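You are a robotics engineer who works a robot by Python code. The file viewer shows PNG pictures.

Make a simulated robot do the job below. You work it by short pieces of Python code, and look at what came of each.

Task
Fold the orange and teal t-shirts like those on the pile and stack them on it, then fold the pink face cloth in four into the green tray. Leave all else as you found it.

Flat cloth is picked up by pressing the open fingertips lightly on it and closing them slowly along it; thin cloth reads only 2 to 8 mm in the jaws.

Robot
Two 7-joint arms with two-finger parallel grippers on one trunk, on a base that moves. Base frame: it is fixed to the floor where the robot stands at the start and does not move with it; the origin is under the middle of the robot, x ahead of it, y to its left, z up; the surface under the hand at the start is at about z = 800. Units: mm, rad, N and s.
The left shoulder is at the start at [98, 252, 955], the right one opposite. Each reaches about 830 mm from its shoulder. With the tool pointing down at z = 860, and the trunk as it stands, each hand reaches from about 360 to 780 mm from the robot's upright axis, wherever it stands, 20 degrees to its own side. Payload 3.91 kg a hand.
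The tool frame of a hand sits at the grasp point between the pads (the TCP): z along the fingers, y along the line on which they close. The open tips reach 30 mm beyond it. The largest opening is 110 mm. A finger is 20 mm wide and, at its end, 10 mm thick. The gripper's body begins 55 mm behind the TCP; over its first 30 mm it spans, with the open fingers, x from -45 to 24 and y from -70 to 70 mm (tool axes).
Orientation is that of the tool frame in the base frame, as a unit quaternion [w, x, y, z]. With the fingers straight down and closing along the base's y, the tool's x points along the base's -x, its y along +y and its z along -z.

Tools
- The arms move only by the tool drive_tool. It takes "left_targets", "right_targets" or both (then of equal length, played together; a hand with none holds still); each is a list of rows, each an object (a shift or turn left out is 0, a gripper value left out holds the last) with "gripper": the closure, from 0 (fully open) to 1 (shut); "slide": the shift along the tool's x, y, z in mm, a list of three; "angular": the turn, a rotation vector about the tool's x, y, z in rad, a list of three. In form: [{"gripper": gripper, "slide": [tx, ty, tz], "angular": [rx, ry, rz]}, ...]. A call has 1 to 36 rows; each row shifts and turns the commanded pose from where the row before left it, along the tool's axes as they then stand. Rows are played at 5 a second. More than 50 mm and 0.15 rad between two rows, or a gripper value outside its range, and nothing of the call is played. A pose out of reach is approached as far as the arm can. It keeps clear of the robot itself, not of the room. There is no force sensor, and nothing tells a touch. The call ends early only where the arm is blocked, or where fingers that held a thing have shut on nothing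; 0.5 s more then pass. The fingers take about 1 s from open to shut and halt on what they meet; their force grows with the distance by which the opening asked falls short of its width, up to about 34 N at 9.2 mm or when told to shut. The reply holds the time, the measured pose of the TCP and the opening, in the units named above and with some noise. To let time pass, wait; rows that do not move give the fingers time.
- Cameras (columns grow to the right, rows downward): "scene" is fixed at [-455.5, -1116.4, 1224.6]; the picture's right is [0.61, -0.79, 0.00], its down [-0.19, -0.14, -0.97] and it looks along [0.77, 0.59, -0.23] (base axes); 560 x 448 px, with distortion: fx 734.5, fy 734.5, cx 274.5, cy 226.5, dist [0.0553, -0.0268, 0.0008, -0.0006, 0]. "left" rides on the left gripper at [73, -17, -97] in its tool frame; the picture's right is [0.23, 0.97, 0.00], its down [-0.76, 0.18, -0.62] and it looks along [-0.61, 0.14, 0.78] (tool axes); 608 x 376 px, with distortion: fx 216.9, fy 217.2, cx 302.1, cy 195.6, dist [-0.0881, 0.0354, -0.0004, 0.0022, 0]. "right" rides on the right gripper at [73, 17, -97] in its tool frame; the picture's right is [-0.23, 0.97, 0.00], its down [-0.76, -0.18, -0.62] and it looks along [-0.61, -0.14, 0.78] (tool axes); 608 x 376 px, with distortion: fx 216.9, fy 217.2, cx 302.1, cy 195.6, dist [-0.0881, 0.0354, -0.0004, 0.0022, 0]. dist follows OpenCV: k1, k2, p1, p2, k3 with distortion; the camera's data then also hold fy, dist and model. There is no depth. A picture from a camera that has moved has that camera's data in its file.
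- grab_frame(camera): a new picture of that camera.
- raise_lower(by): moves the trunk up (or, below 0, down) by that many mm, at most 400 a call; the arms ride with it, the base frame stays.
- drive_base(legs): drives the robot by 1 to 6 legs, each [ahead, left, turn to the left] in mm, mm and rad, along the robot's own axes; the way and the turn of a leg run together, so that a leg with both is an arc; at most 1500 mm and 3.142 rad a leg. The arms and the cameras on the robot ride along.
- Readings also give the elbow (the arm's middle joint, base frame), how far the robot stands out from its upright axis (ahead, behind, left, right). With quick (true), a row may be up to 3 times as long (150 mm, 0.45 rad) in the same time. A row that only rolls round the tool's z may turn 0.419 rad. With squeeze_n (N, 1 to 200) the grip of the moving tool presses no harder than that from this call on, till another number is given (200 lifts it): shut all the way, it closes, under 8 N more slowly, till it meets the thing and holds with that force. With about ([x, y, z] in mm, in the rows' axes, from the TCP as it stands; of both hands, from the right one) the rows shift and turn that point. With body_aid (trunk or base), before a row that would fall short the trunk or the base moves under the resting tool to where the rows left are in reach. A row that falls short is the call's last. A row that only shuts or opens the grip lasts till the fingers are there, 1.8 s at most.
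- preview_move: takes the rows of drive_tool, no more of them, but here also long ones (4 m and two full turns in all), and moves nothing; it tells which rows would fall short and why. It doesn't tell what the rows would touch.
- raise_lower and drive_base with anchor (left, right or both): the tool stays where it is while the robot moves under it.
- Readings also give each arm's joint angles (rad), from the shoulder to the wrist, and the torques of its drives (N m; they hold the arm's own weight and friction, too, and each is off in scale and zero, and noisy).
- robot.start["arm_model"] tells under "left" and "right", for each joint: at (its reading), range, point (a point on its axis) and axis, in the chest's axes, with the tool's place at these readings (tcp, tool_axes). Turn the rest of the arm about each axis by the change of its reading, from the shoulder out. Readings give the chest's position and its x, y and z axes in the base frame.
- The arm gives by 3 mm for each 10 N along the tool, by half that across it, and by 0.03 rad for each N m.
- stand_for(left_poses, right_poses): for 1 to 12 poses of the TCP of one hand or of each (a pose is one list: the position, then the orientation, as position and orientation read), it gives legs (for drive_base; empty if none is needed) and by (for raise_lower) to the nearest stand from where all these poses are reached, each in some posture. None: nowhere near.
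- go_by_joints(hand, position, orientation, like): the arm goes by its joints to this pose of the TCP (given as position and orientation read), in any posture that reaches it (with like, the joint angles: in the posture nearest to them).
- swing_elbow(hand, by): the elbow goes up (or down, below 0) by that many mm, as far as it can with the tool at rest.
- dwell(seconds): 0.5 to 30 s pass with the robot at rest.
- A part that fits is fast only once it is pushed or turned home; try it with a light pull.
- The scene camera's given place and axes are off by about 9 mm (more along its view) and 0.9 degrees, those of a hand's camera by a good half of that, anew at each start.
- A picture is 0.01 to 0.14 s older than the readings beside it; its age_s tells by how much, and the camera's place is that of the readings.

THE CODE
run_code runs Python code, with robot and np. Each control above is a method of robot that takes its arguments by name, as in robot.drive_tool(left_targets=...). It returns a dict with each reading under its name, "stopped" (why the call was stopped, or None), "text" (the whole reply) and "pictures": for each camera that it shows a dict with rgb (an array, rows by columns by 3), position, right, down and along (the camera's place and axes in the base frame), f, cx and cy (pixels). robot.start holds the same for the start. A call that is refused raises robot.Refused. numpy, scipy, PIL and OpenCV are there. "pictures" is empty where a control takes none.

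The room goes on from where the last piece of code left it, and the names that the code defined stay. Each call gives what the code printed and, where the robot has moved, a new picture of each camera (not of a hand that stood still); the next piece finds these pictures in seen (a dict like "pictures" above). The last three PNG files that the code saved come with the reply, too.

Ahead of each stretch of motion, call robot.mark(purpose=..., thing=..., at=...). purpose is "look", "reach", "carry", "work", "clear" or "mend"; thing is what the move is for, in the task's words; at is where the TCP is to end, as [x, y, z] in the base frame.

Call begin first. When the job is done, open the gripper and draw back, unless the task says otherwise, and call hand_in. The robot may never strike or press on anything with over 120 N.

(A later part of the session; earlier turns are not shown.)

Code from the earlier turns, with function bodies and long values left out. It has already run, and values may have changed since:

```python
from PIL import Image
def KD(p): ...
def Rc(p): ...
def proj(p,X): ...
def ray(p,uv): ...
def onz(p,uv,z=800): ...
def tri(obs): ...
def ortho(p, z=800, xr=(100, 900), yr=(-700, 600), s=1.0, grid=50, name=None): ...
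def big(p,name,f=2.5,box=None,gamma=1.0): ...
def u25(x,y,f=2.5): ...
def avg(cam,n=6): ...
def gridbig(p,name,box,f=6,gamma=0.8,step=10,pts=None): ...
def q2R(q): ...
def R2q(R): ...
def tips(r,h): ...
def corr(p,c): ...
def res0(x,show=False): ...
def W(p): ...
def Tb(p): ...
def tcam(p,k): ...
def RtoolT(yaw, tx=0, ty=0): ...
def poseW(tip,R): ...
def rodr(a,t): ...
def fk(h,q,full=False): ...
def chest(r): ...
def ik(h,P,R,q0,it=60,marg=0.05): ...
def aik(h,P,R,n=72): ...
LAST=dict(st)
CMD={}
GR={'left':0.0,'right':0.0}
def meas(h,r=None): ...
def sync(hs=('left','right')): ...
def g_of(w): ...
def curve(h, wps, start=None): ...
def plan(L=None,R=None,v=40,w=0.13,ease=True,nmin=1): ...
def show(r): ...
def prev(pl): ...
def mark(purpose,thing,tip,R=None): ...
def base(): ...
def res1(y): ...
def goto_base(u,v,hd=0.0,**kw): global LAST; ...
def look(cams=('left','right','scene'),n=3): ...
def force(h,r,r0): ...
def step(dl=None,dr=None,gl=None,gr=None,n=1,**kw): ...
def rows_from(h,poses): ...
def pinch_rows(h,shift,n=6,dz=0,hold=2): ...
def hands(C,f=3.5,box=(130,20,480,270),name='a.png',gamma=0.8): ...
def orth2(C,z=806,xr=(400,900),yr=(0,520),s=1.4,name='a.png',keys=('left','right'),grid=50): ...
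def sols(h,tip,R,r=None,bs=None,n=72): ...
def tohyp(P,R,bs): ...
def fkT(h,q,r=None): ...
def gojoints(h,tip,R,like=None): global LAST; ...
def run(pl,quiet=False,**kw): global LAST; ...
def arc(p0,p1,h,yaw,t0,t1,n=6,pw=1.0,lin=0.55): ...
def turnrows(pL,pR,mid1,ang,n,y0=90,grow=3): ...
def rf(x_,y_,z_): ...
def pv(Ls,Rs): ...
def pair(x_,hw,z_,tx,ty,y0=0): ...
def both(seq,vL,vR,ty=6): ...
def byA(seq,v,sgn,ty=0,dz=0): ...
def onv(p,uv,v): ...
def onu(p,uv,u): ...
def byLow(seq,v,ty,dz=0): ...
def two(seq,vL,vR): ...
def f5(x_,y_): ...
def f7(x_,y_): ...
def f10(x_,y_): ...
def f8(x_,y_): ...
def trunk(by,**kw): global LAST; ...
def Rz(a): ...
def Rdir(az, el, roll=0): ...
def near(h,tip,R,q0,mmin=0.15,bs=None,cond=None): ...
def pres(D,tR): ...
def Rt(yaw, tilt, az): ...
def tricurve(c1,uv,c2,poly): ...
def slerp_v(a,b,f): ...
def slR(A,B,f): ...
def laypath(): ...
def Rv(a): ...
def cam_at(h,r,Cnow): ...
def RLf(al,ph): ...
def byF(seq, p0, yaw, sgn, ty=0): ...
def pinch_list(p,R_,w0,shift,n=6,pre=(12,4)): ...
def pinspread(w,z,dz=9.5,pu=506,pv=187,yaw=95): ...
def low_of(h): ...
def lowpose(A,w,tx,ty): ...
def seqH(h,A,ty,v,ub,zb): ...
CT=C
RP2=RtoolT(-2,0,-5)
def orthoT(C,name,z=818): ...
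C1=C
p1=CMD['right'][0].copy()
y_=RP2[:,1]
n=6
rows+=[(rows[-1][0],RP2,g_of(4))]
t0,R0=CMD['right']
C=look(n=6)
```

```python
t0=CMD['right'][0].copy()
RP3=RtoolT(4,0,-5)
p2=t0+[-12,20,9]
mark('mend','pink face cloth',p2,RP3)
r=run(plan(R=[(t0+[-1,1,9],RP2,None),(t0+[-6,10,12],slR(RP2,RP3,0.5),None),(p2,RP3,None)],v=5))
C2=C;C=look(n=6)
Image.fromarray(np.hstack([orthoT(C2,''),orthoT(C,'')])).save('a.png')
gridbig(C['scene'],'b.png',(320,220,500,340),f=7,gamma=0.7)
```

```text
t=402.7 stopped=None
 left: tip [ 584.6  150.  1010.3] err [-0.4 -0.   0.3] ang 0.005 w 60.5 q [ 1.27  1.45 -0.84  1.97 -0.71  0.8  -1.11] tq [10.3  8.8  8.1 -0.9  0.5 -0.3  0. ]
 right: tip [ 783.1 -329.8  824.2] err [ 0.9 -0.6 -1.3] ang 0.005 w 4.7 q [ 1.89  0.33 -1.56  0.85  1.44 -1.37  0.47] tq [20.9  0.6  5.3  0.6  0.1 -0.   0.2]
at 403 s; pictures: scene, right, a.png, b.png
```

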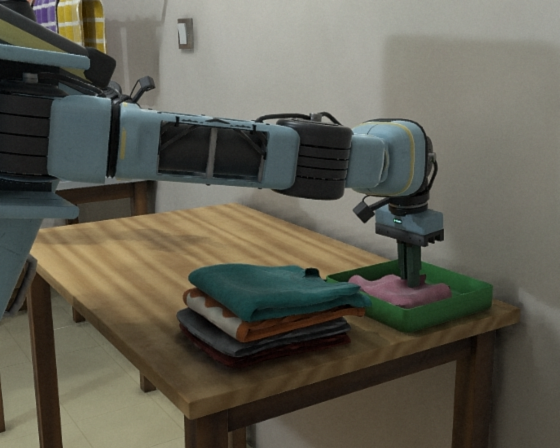

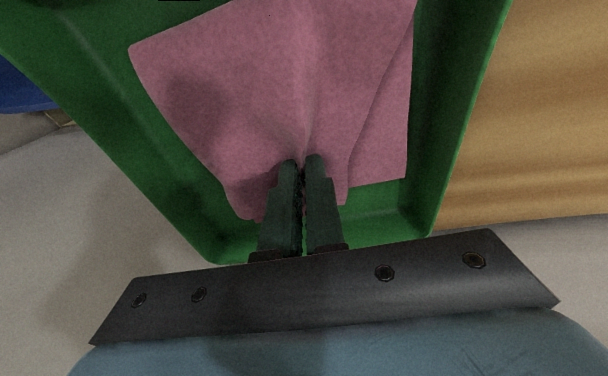

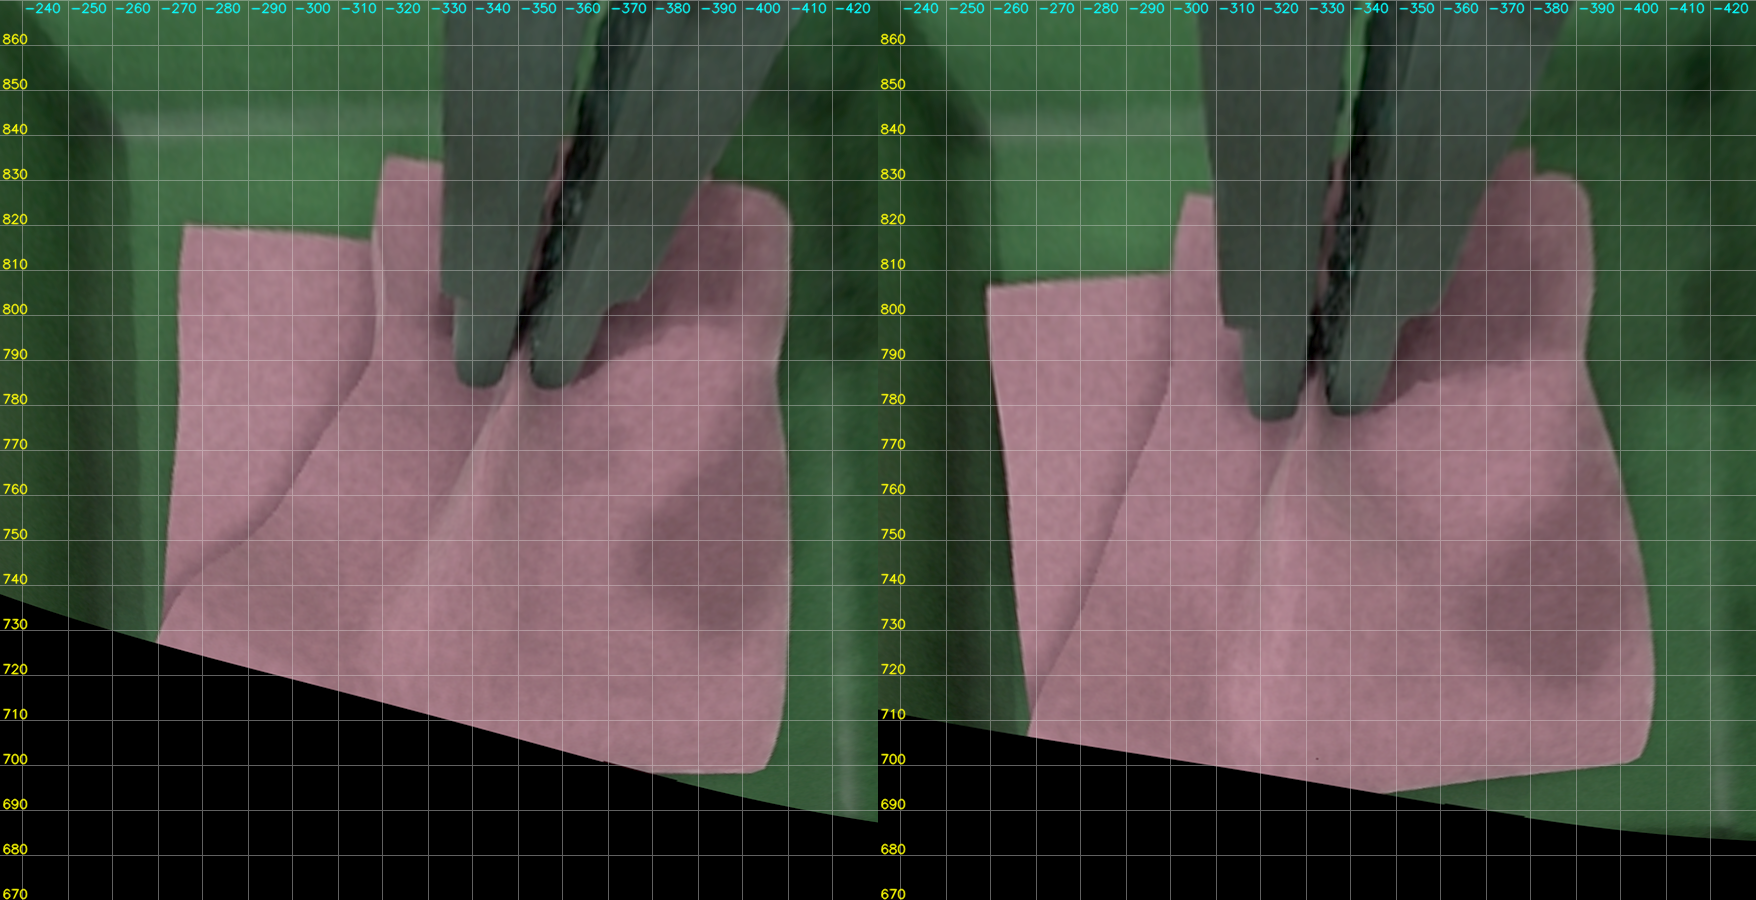

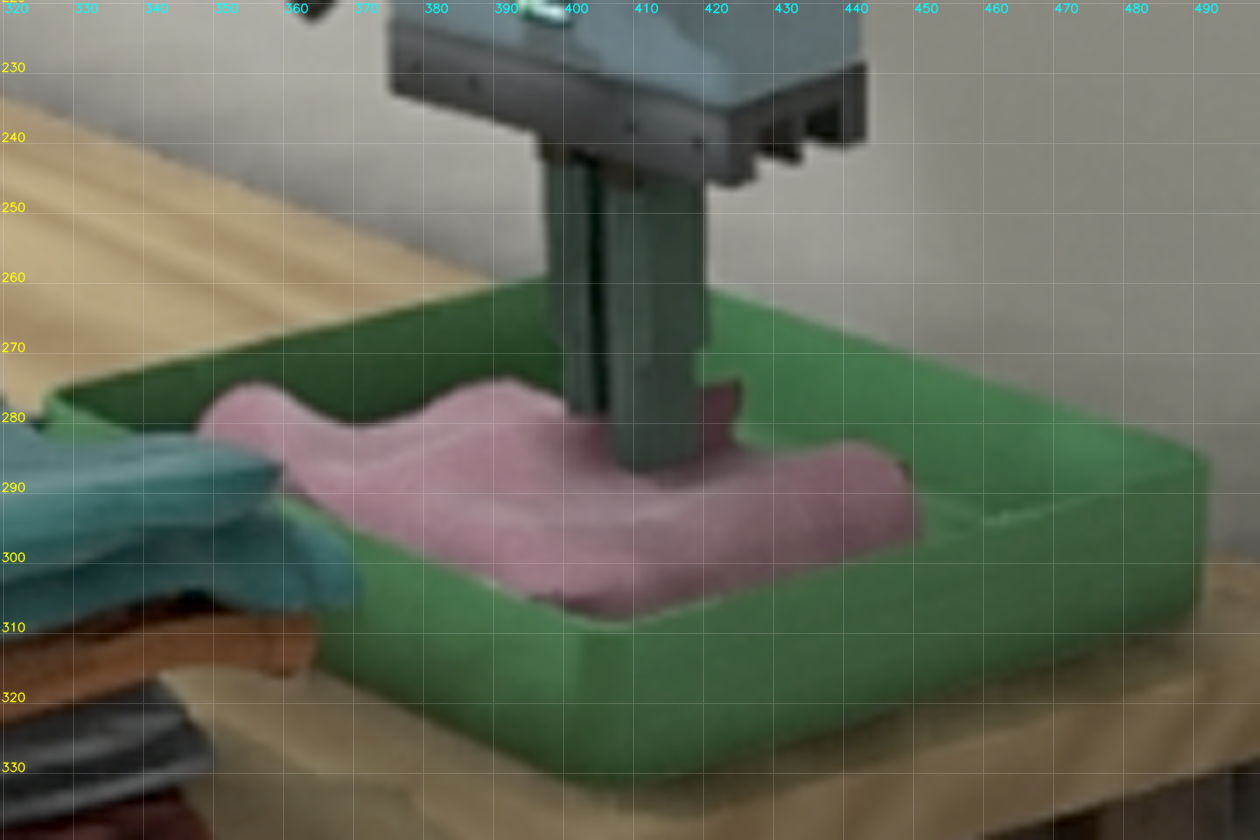

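```python
t0=CMD['right'][0].copy();y_=RtoolT(4)[:,1]
pin=t0-y_*(2.3+5);rows=[]
for w,zp,tx in [(4.6,820,0),(4.6,817,0),(9,816.5,-1),(15,816.5,-2),(21,816.5,-2.5),(27,816.5,-2.5),(33,816.5,-2.5),(36,816.5,-2.5)]:
    R_=RtoolT(4,tx,-5);A=np.array([pin[0],pin[1],zp])
    rows.append((A+R_[:,1]*(w/2+5),R_,g_of(w) if w>5 else None))
mark('mend','pink face cloth',rows[-1][0],rows[-1][1])
r=run({'right':rows},squeeze_n=200)
C2=C;C=look(n=6)
Image.fromarray(np.hstack([orthoT(C2,''),orthoT(C,'')])).save('a.png')
gridbig(C['scene'],'b.png',(320,220,500,340),f=7,gamma=0.7)
```

```text
t=404.5 stopped=None
 left: tip [ 584.5  149.8 1010.4] err [-0.5 -0.2  0.4] ang 0.005 w 60.5 q [ 1.27  1.45 -0.84  1.97 -0.71  0.8  -1.11] tq [10.5  9.   8.  -1.   0.5 -0.3  0. ]
 right: tip [ 781.5 -315.2  818. ] err [ 0.4 -1.6  0.5] ang 0.005 w 36.0 q [ 1.87  0.31 -1.53  0.84  1.46 -1.36  0.46] tq [19.4 -0.2  4.8  0.7  0.3  0.1  0.2]
at 405 s; pictures: scene, right, a.png, b.png
```

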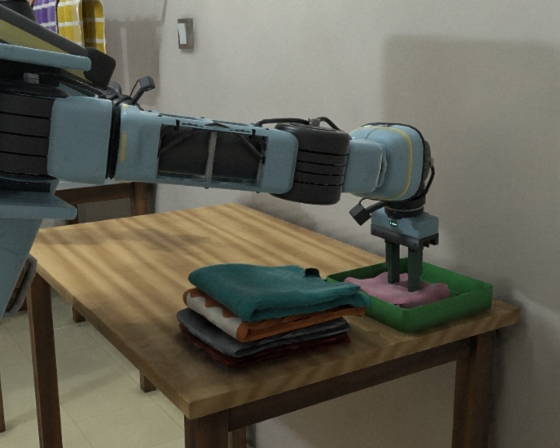

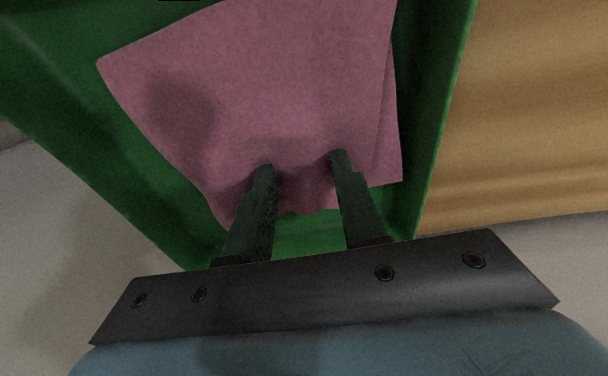

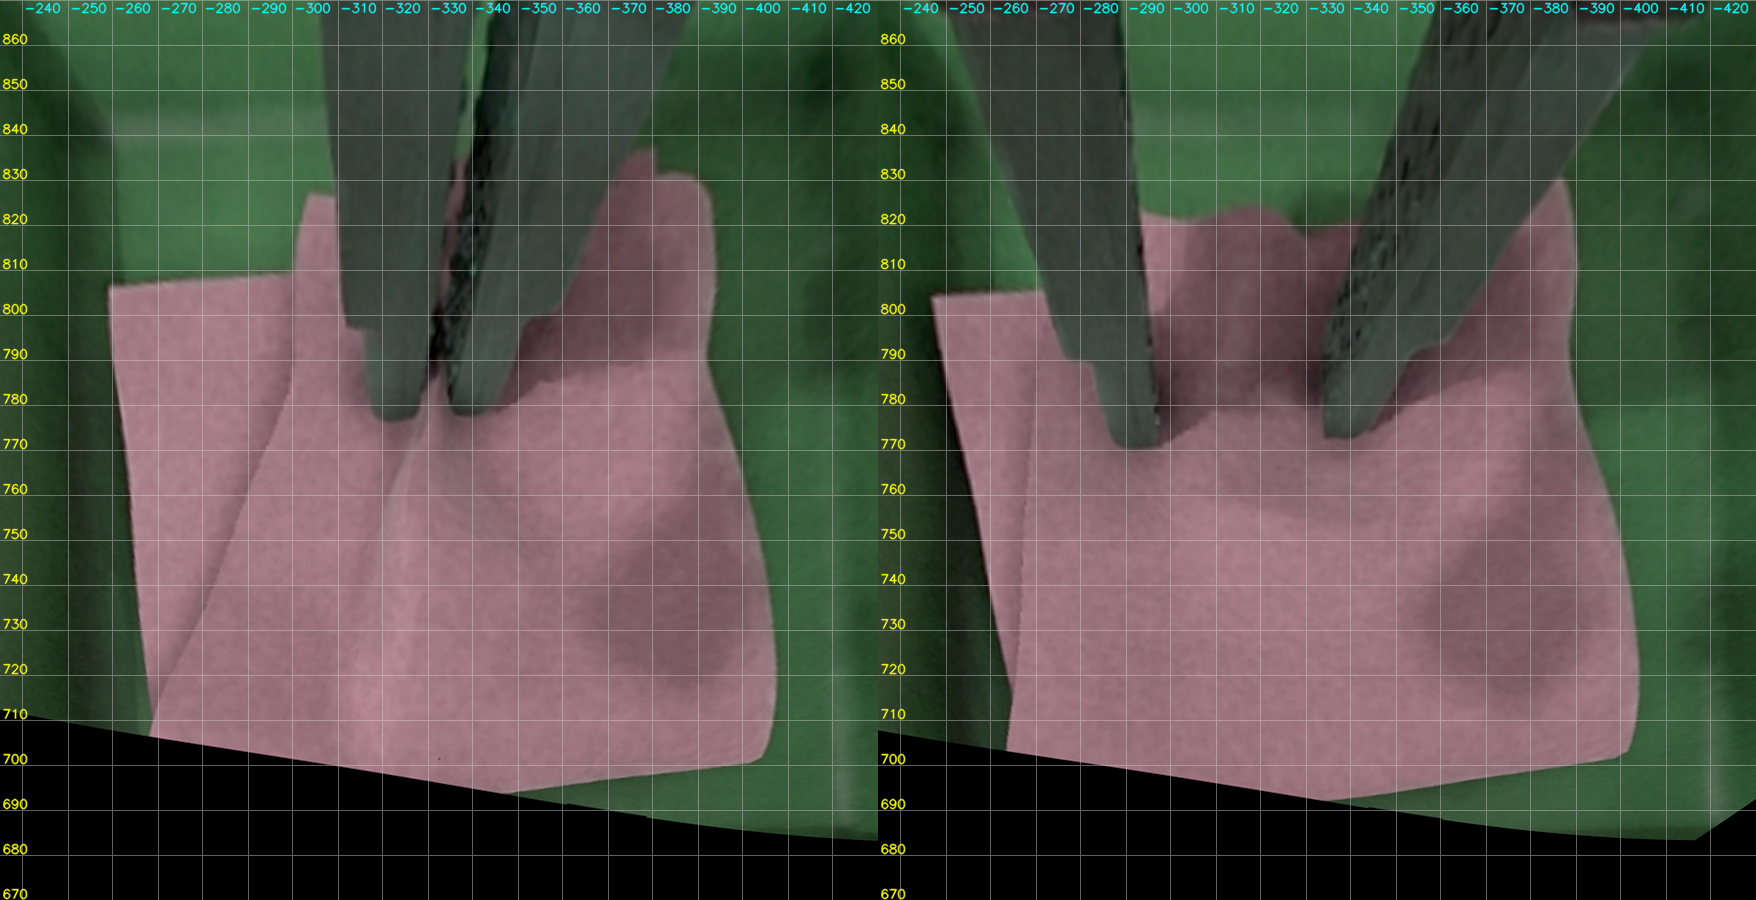

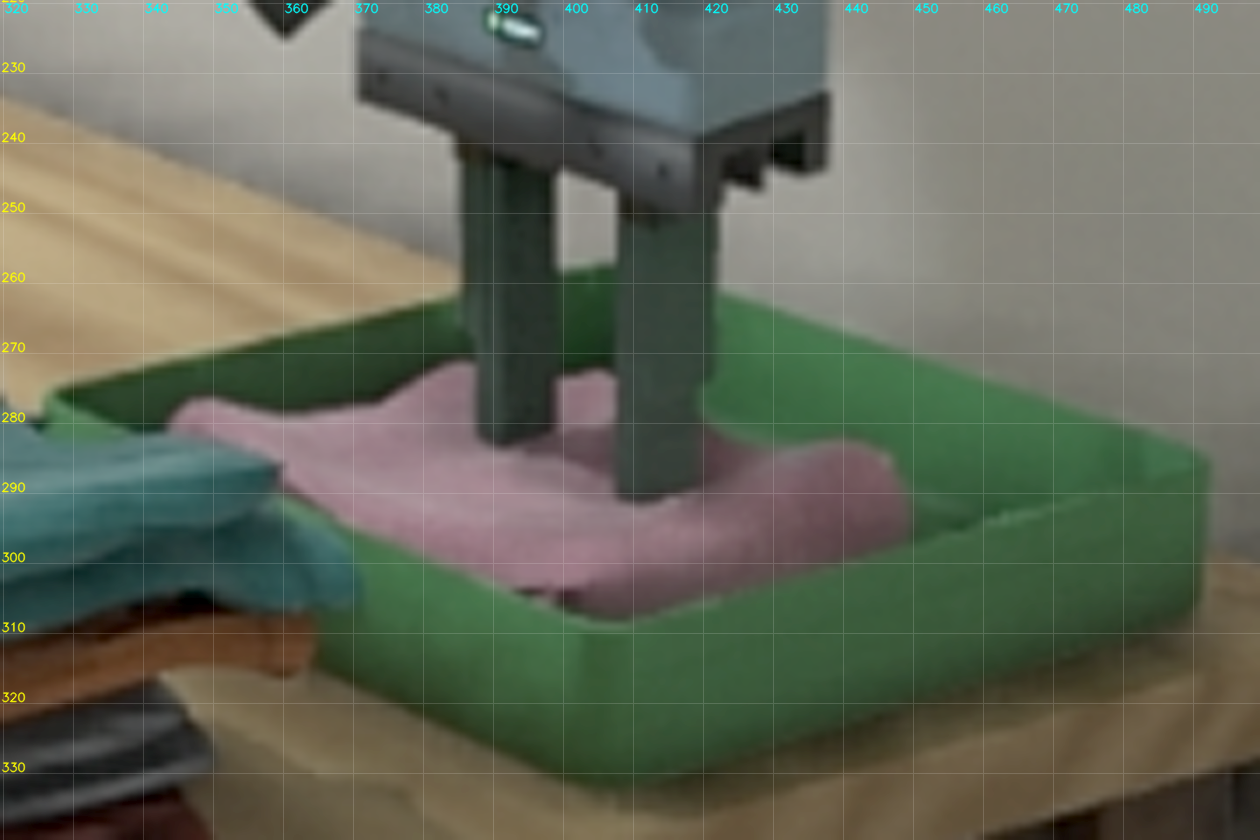

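```python
t0=CMD['right'][0].copy()
RP4=RtoolT(-3,0,-5)
p3=np.array([t0[0]+13,t0[1]-16,816.8])
mark('mend','pink face cloth',p3,RP4)
pl=plan(R=[(p3,RP4,None)],v=5,w=0.04)
pl['right']+=[(p3+[0,0,8],RP4,None),(p3+[-3,0,28],RP4,None),(p3+[-10,-2,56],RtoolT(-1,0,-3),g_of(60)),(p3+[-16,-4,80],RtoolT(1,0,-1),g_of(90)),(p3+[-18,-5,90],RtoolT(2,0,0),g_of(110))]
r=run(pl)
C2=C;C=look(n=8)
Image.fromarray(np.hstack([orthoT(CT,''),orthoT(C,'')])).save('a.png')
gridbig(C['scene'],'b.png',(320,220,500,340),f=7,gamma=0.7)
big(C['right'],'c.png',f=4,box=(160,0,460,250),gamma=0.7)
```

```text
t=407.2 stopped=None
 left: tip [ 584.6  150.  1010.3] err [-0.4 -0.   0.3] ang 0.005 w 60.5 q [ 1.27  1.45 -0.83  1.97 -0.71  0.8  -1.1 ] tq [10.4  9.2  8.2 -0.9  0.5 -0.3  0. ]
 right: tip [ 777.  -335.2  905.6] err [ 0.9 -0.6 -1.2] ang 0.006 w 110.2 q [ 2.02  0.31 -1.52  0.79  1.53 -1.58  0.45] tq [21.9  0.2  5.2  0.3  0.1 -0.2  0.2]
at 407 s; pictures: scene, right, a.png, b.png, c.png
```

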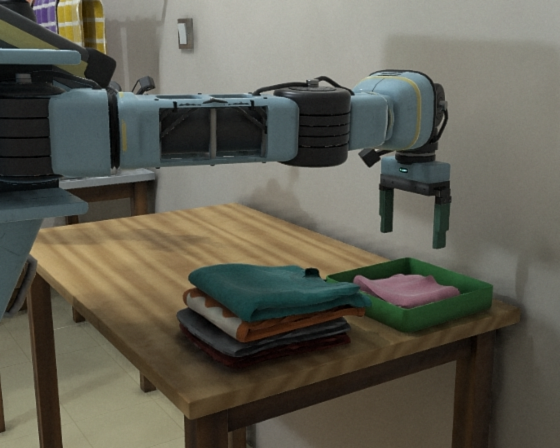

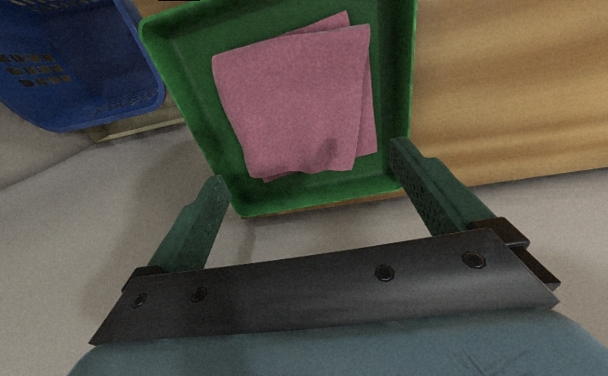

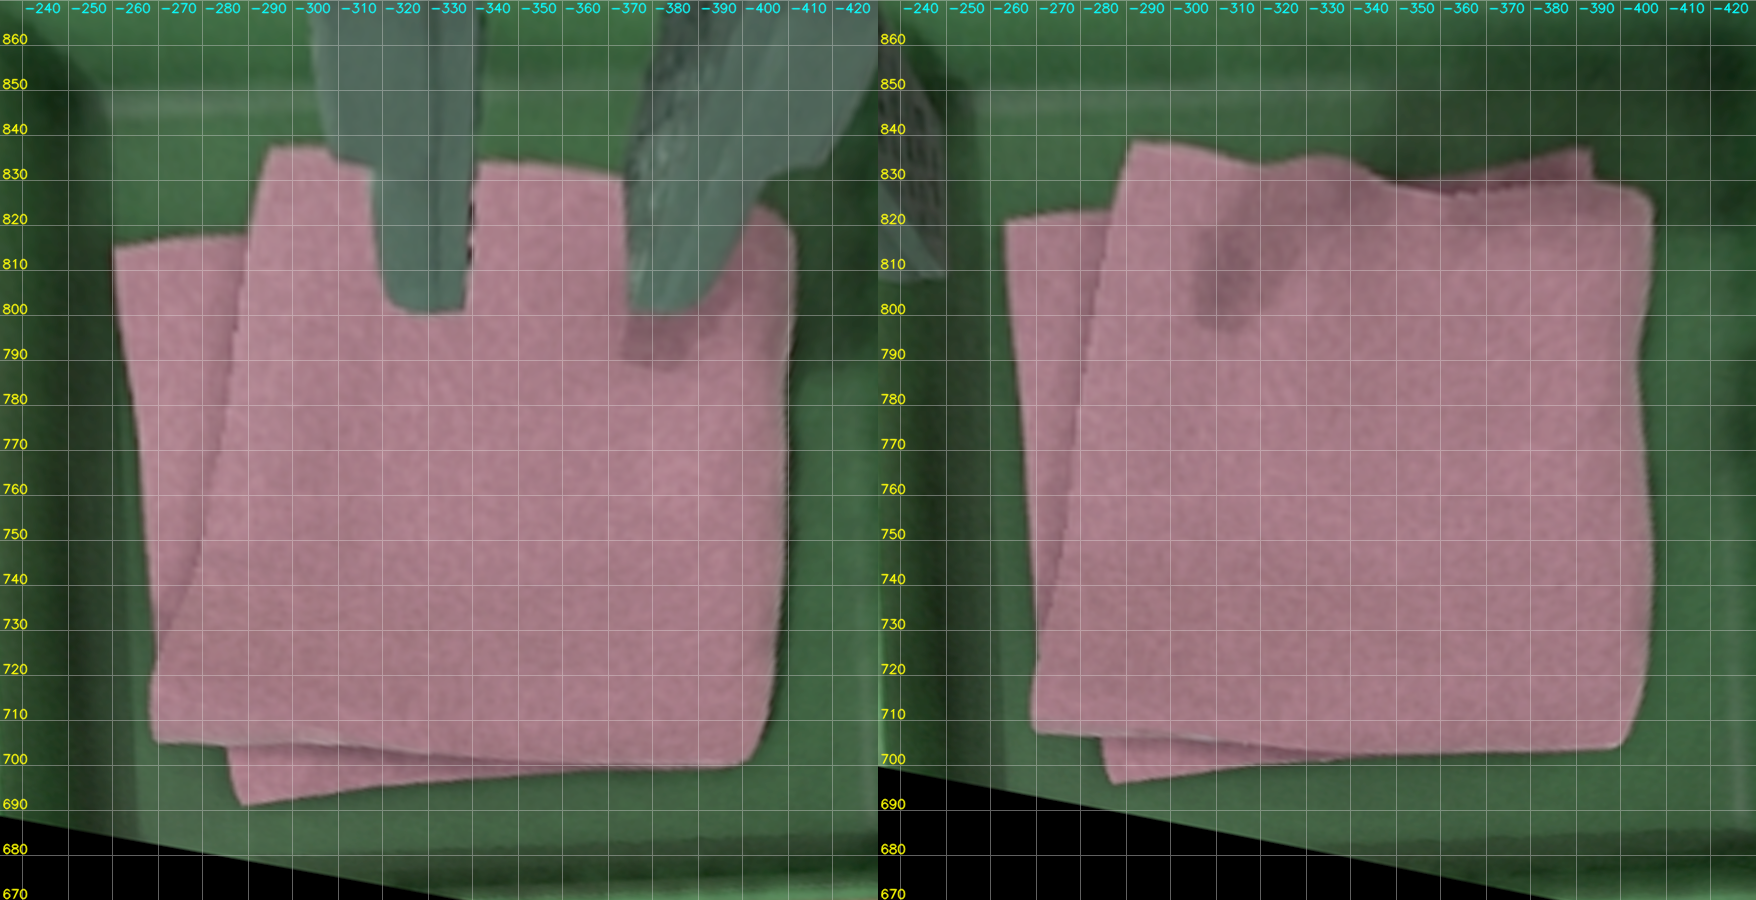

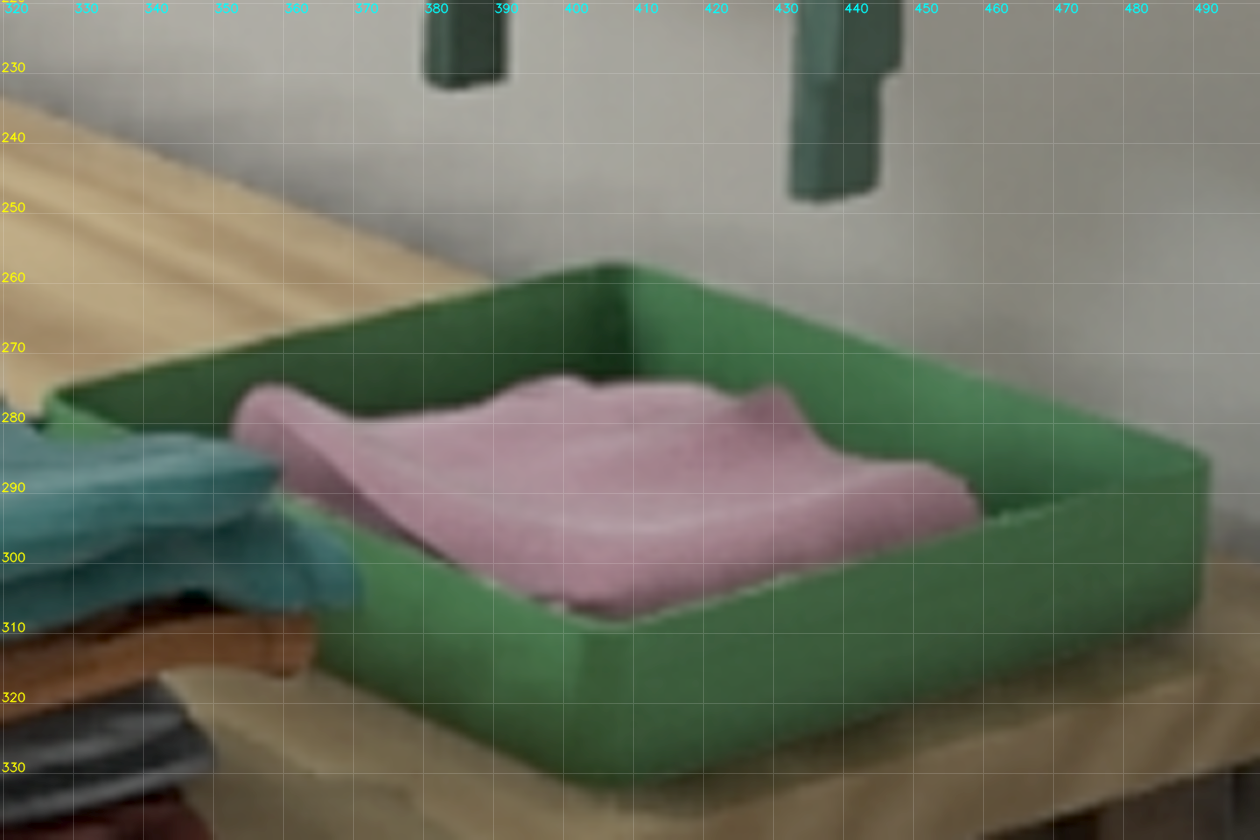

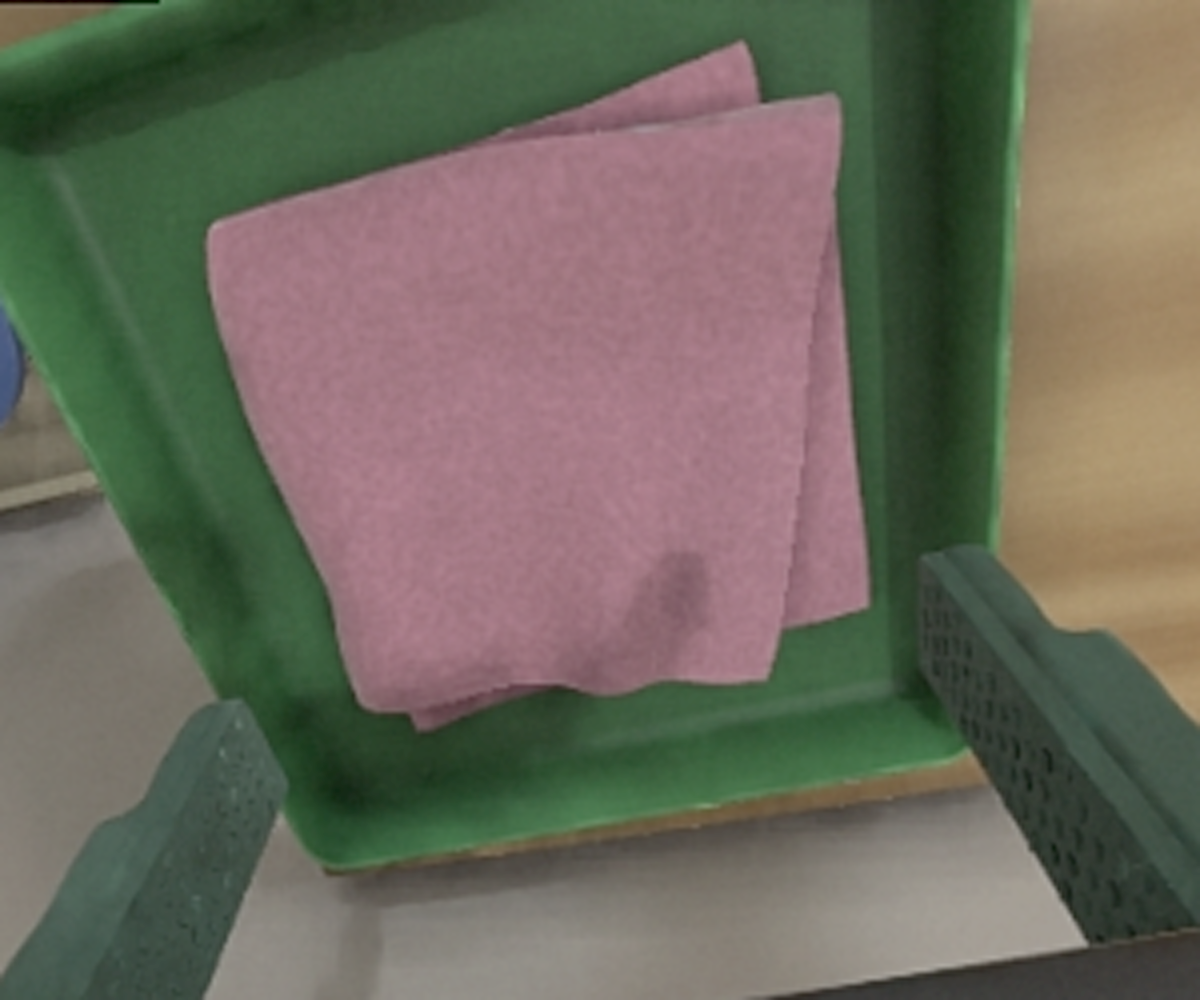

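```python
Ra=RtoolT(0,0,-6);pa=np.array([811,-335,816.6])
pl=plan(R=[(pa+[-8,0,40],Ra,g_of(52)),(pa+[0,0,12],Ra,g_of(44))],v=16)
rows=pl['right']+[(pa+[0,0,4],Ra,None),(pa,Ra,None),(pa,Ra,None)]
for w in (48,52,56): rows.append((pa+[0,(w-44)/2,0],Ra,g_of(w)))
pe=rows[-1][0]
rows+=[(pe,Ra,None),(pe+[0,0,8],Ra,None)]
Rb=RtoolT(2,0,0);pb=np.array([717,-335,817.])
rows+=[(pe+[-8,0,25],Ra,None),(pe+[-32,-1,42],RtoolT(1,0,-4),g_of(68)),(pe+[-62,-3,46],RtoolT(1,0,-2),g_of(80)),(pb+[6,0,42],Rb,g_of(84)),(pb+[0,0,28],Rb,None),(pb+[0,0,14],Rb,None),(pb+[0,0,5],Rb,None),(pb,Rb,None),(pb+[0,0,-1],Rb,None),(pb+[0,0,-1],Rb,None),(pb+[0,0,8],Rb,None),(pb+[2,0,32],Rb,None),(pb+[12,0,68],Rb,g_of(100)),(pb+[24,0,98],Rb,g_of(110)),(pb+[28,0,110],Rb,None)]
pl={'right':rows};p_=prev(pl);print(len(rows),max(np.linalg.norm(x_['slide']) for x_ in rows_from('right',rows)))
if 'every row' in p_['text']:
    mark('work','pink face cloth',pb,Rb)
    r=run(pl)
    C2=C;C=look(n=8)
    Image.fromarray(np.hstack([orthoT(C2,''),orthoT(C,'')])).save('a.png')
    gridbig(C['scene'],'b.png',(320,220,500,340),f=7,gamma=0.7)
    big(C['right'],'c.png',f=4,box=(160,0,460,250),gamma=0.7)
```

```text
preview: every row is in reach
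30 37.36308338453881
t=413.7 stopped=None
 left: tip [ 584.6  149.9 1010.2] err [-0.4 -0.1  0.2] ang 0.005 w 60.5 q [ 1.27  1.45 -0.84  1.97 -0.71  0.8  -1.11] tq [10.5  9.2  8.3 -0.8  0.5 -0.3  0. ]
 right: tip [ 746.  -335.2  926.4] err [ 1.  -0.2 -0.6] ang 0.004 w 109.8 q [ 2.04  0.43 -1.51  1.06  1.54 -1.62  0.58] tq [20.5  1.   6.1  0.6  0.1  0.   0.2]
at 414 s; pictures: scene, right, a.png, b.png, c.png
```

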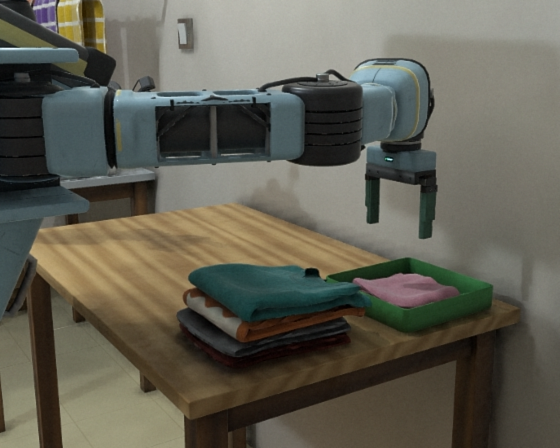

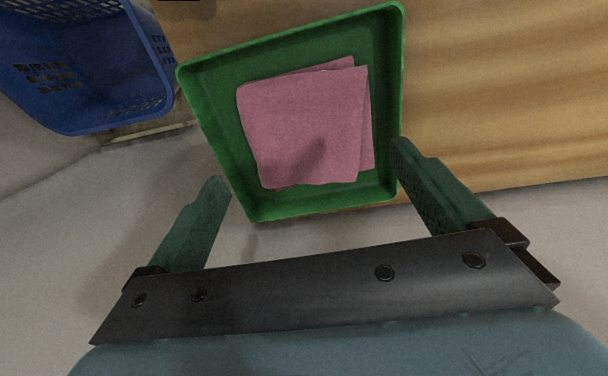

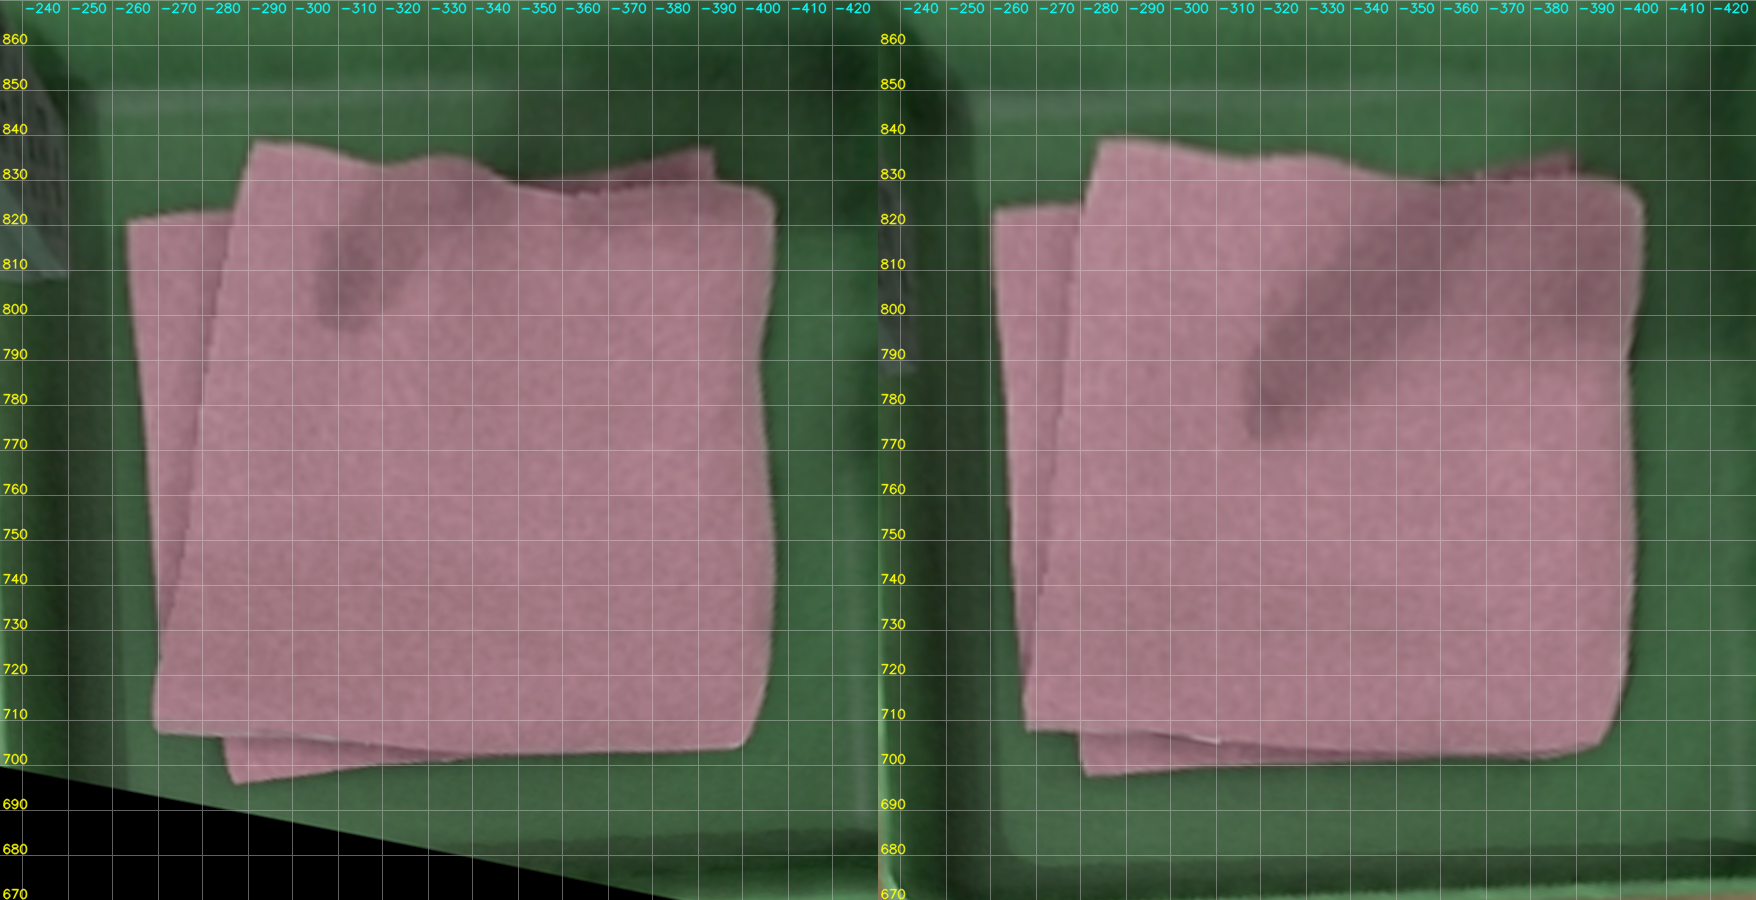

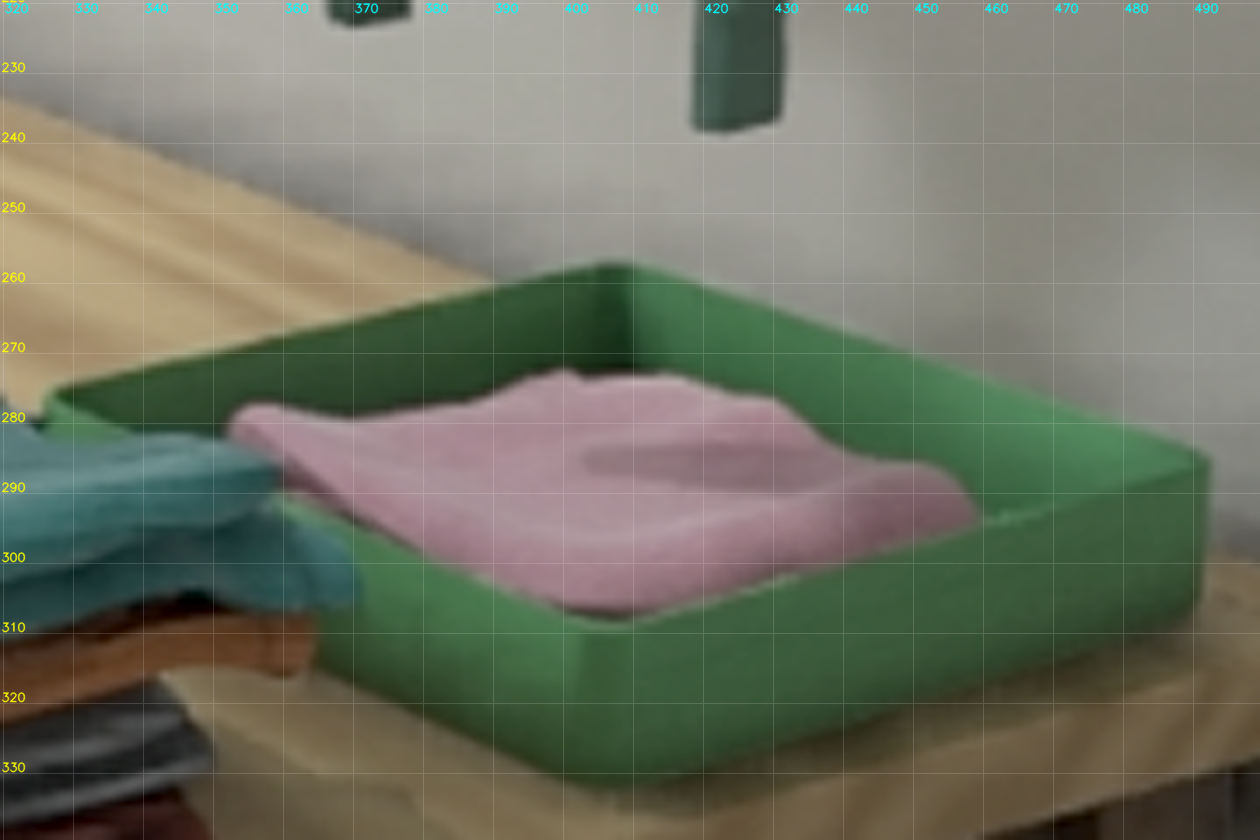

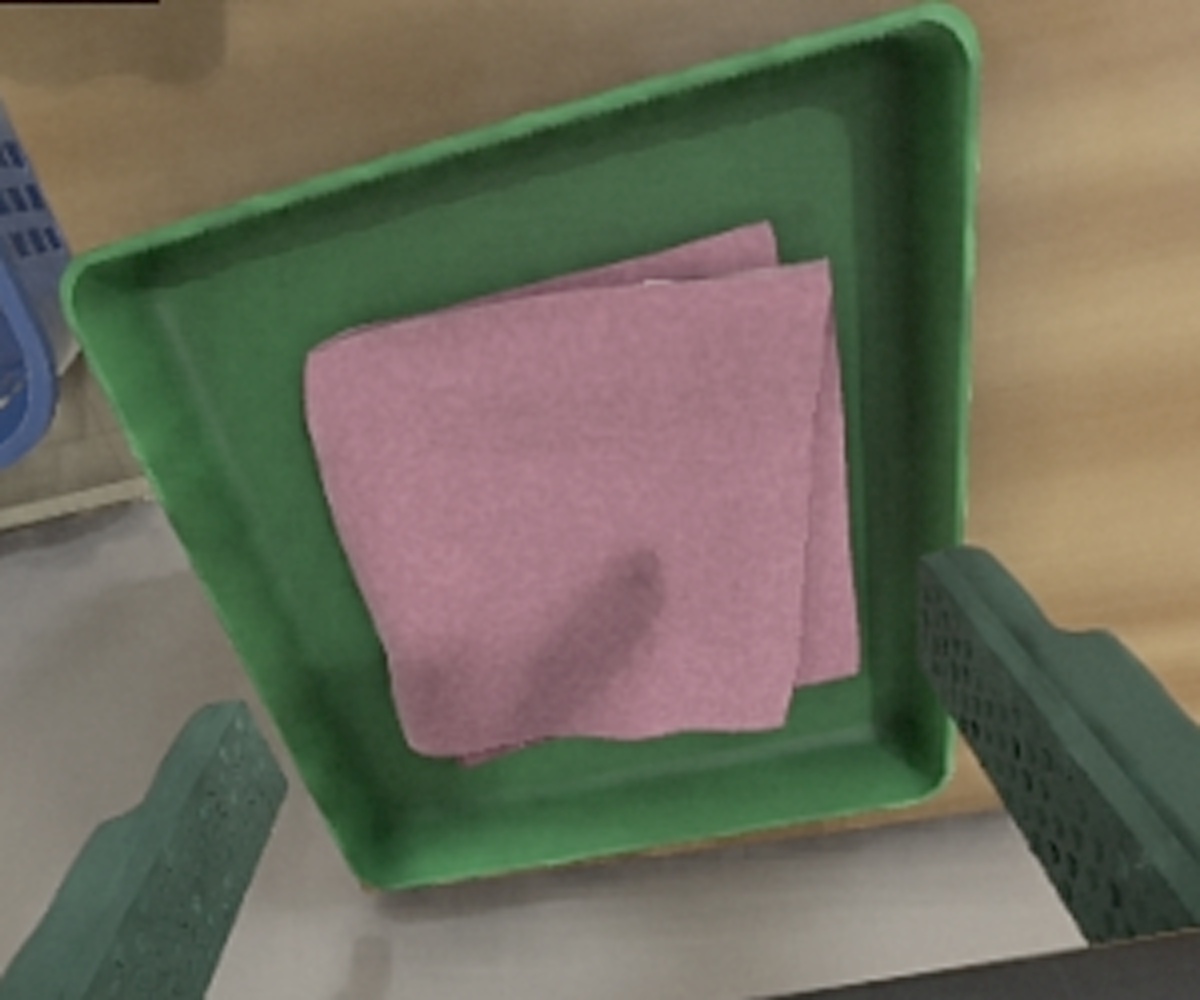

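```python
Rz_=RtoolT(2,0,0)
Rr=[((680,-335,1000),Rz_,None),((545,-335,1050),Rz_,None)]
L=[(None,None,g_of(85)),(None,None,g_of(110))]
pl=plan(L=L,R=Rr,v=35)
p_=prev(pl)
if 'every row' in p_['text']:
    mark('clear','pink face cloth',(545,-335,1050),Rz_)
    r=run(pl)
    C=look(n=8)
    b=ortho(C['right'],z=885,xr=(360,680),yr=(-480,-190),s=3,grid=25)
    Image.fromarray((255*(b/255.)**0.7).astype(np.uint8)).save('a.png')
    big(C['scene'],'b.png',f=4,box=(160,220,520,400),gamma=0.75)
    big(C['right'],'c.png',f=2.4,gamma=0.7)
```

```text
preview: every row is in reach
t=415.8 stopped=None
 left: tip [ 584.7  150.1 1009.9] err [-0.3  0.1 -0.1] ang 0.008 w 110.2 q [ 1.27  1.45 -0.83  1.97 -0.71  0.8  -1.11] tq [10.5  8.6  8.  -0.7  0.4 -0.3  0.1]
 right: tip [ 545.6 -335.7 1049. ] err [ 0.6 -0.7 -1. ] ang 0.006 w 109.8 q [ 2.24  0.81 -1.38  1.96  1.83 -1.82  1.15] tq [14.  -0.7  6.8 -1.7  0.2 -0.1  0.1]
at 416 s; pictures: scene, right, left, a.png, b.png, c.png
```

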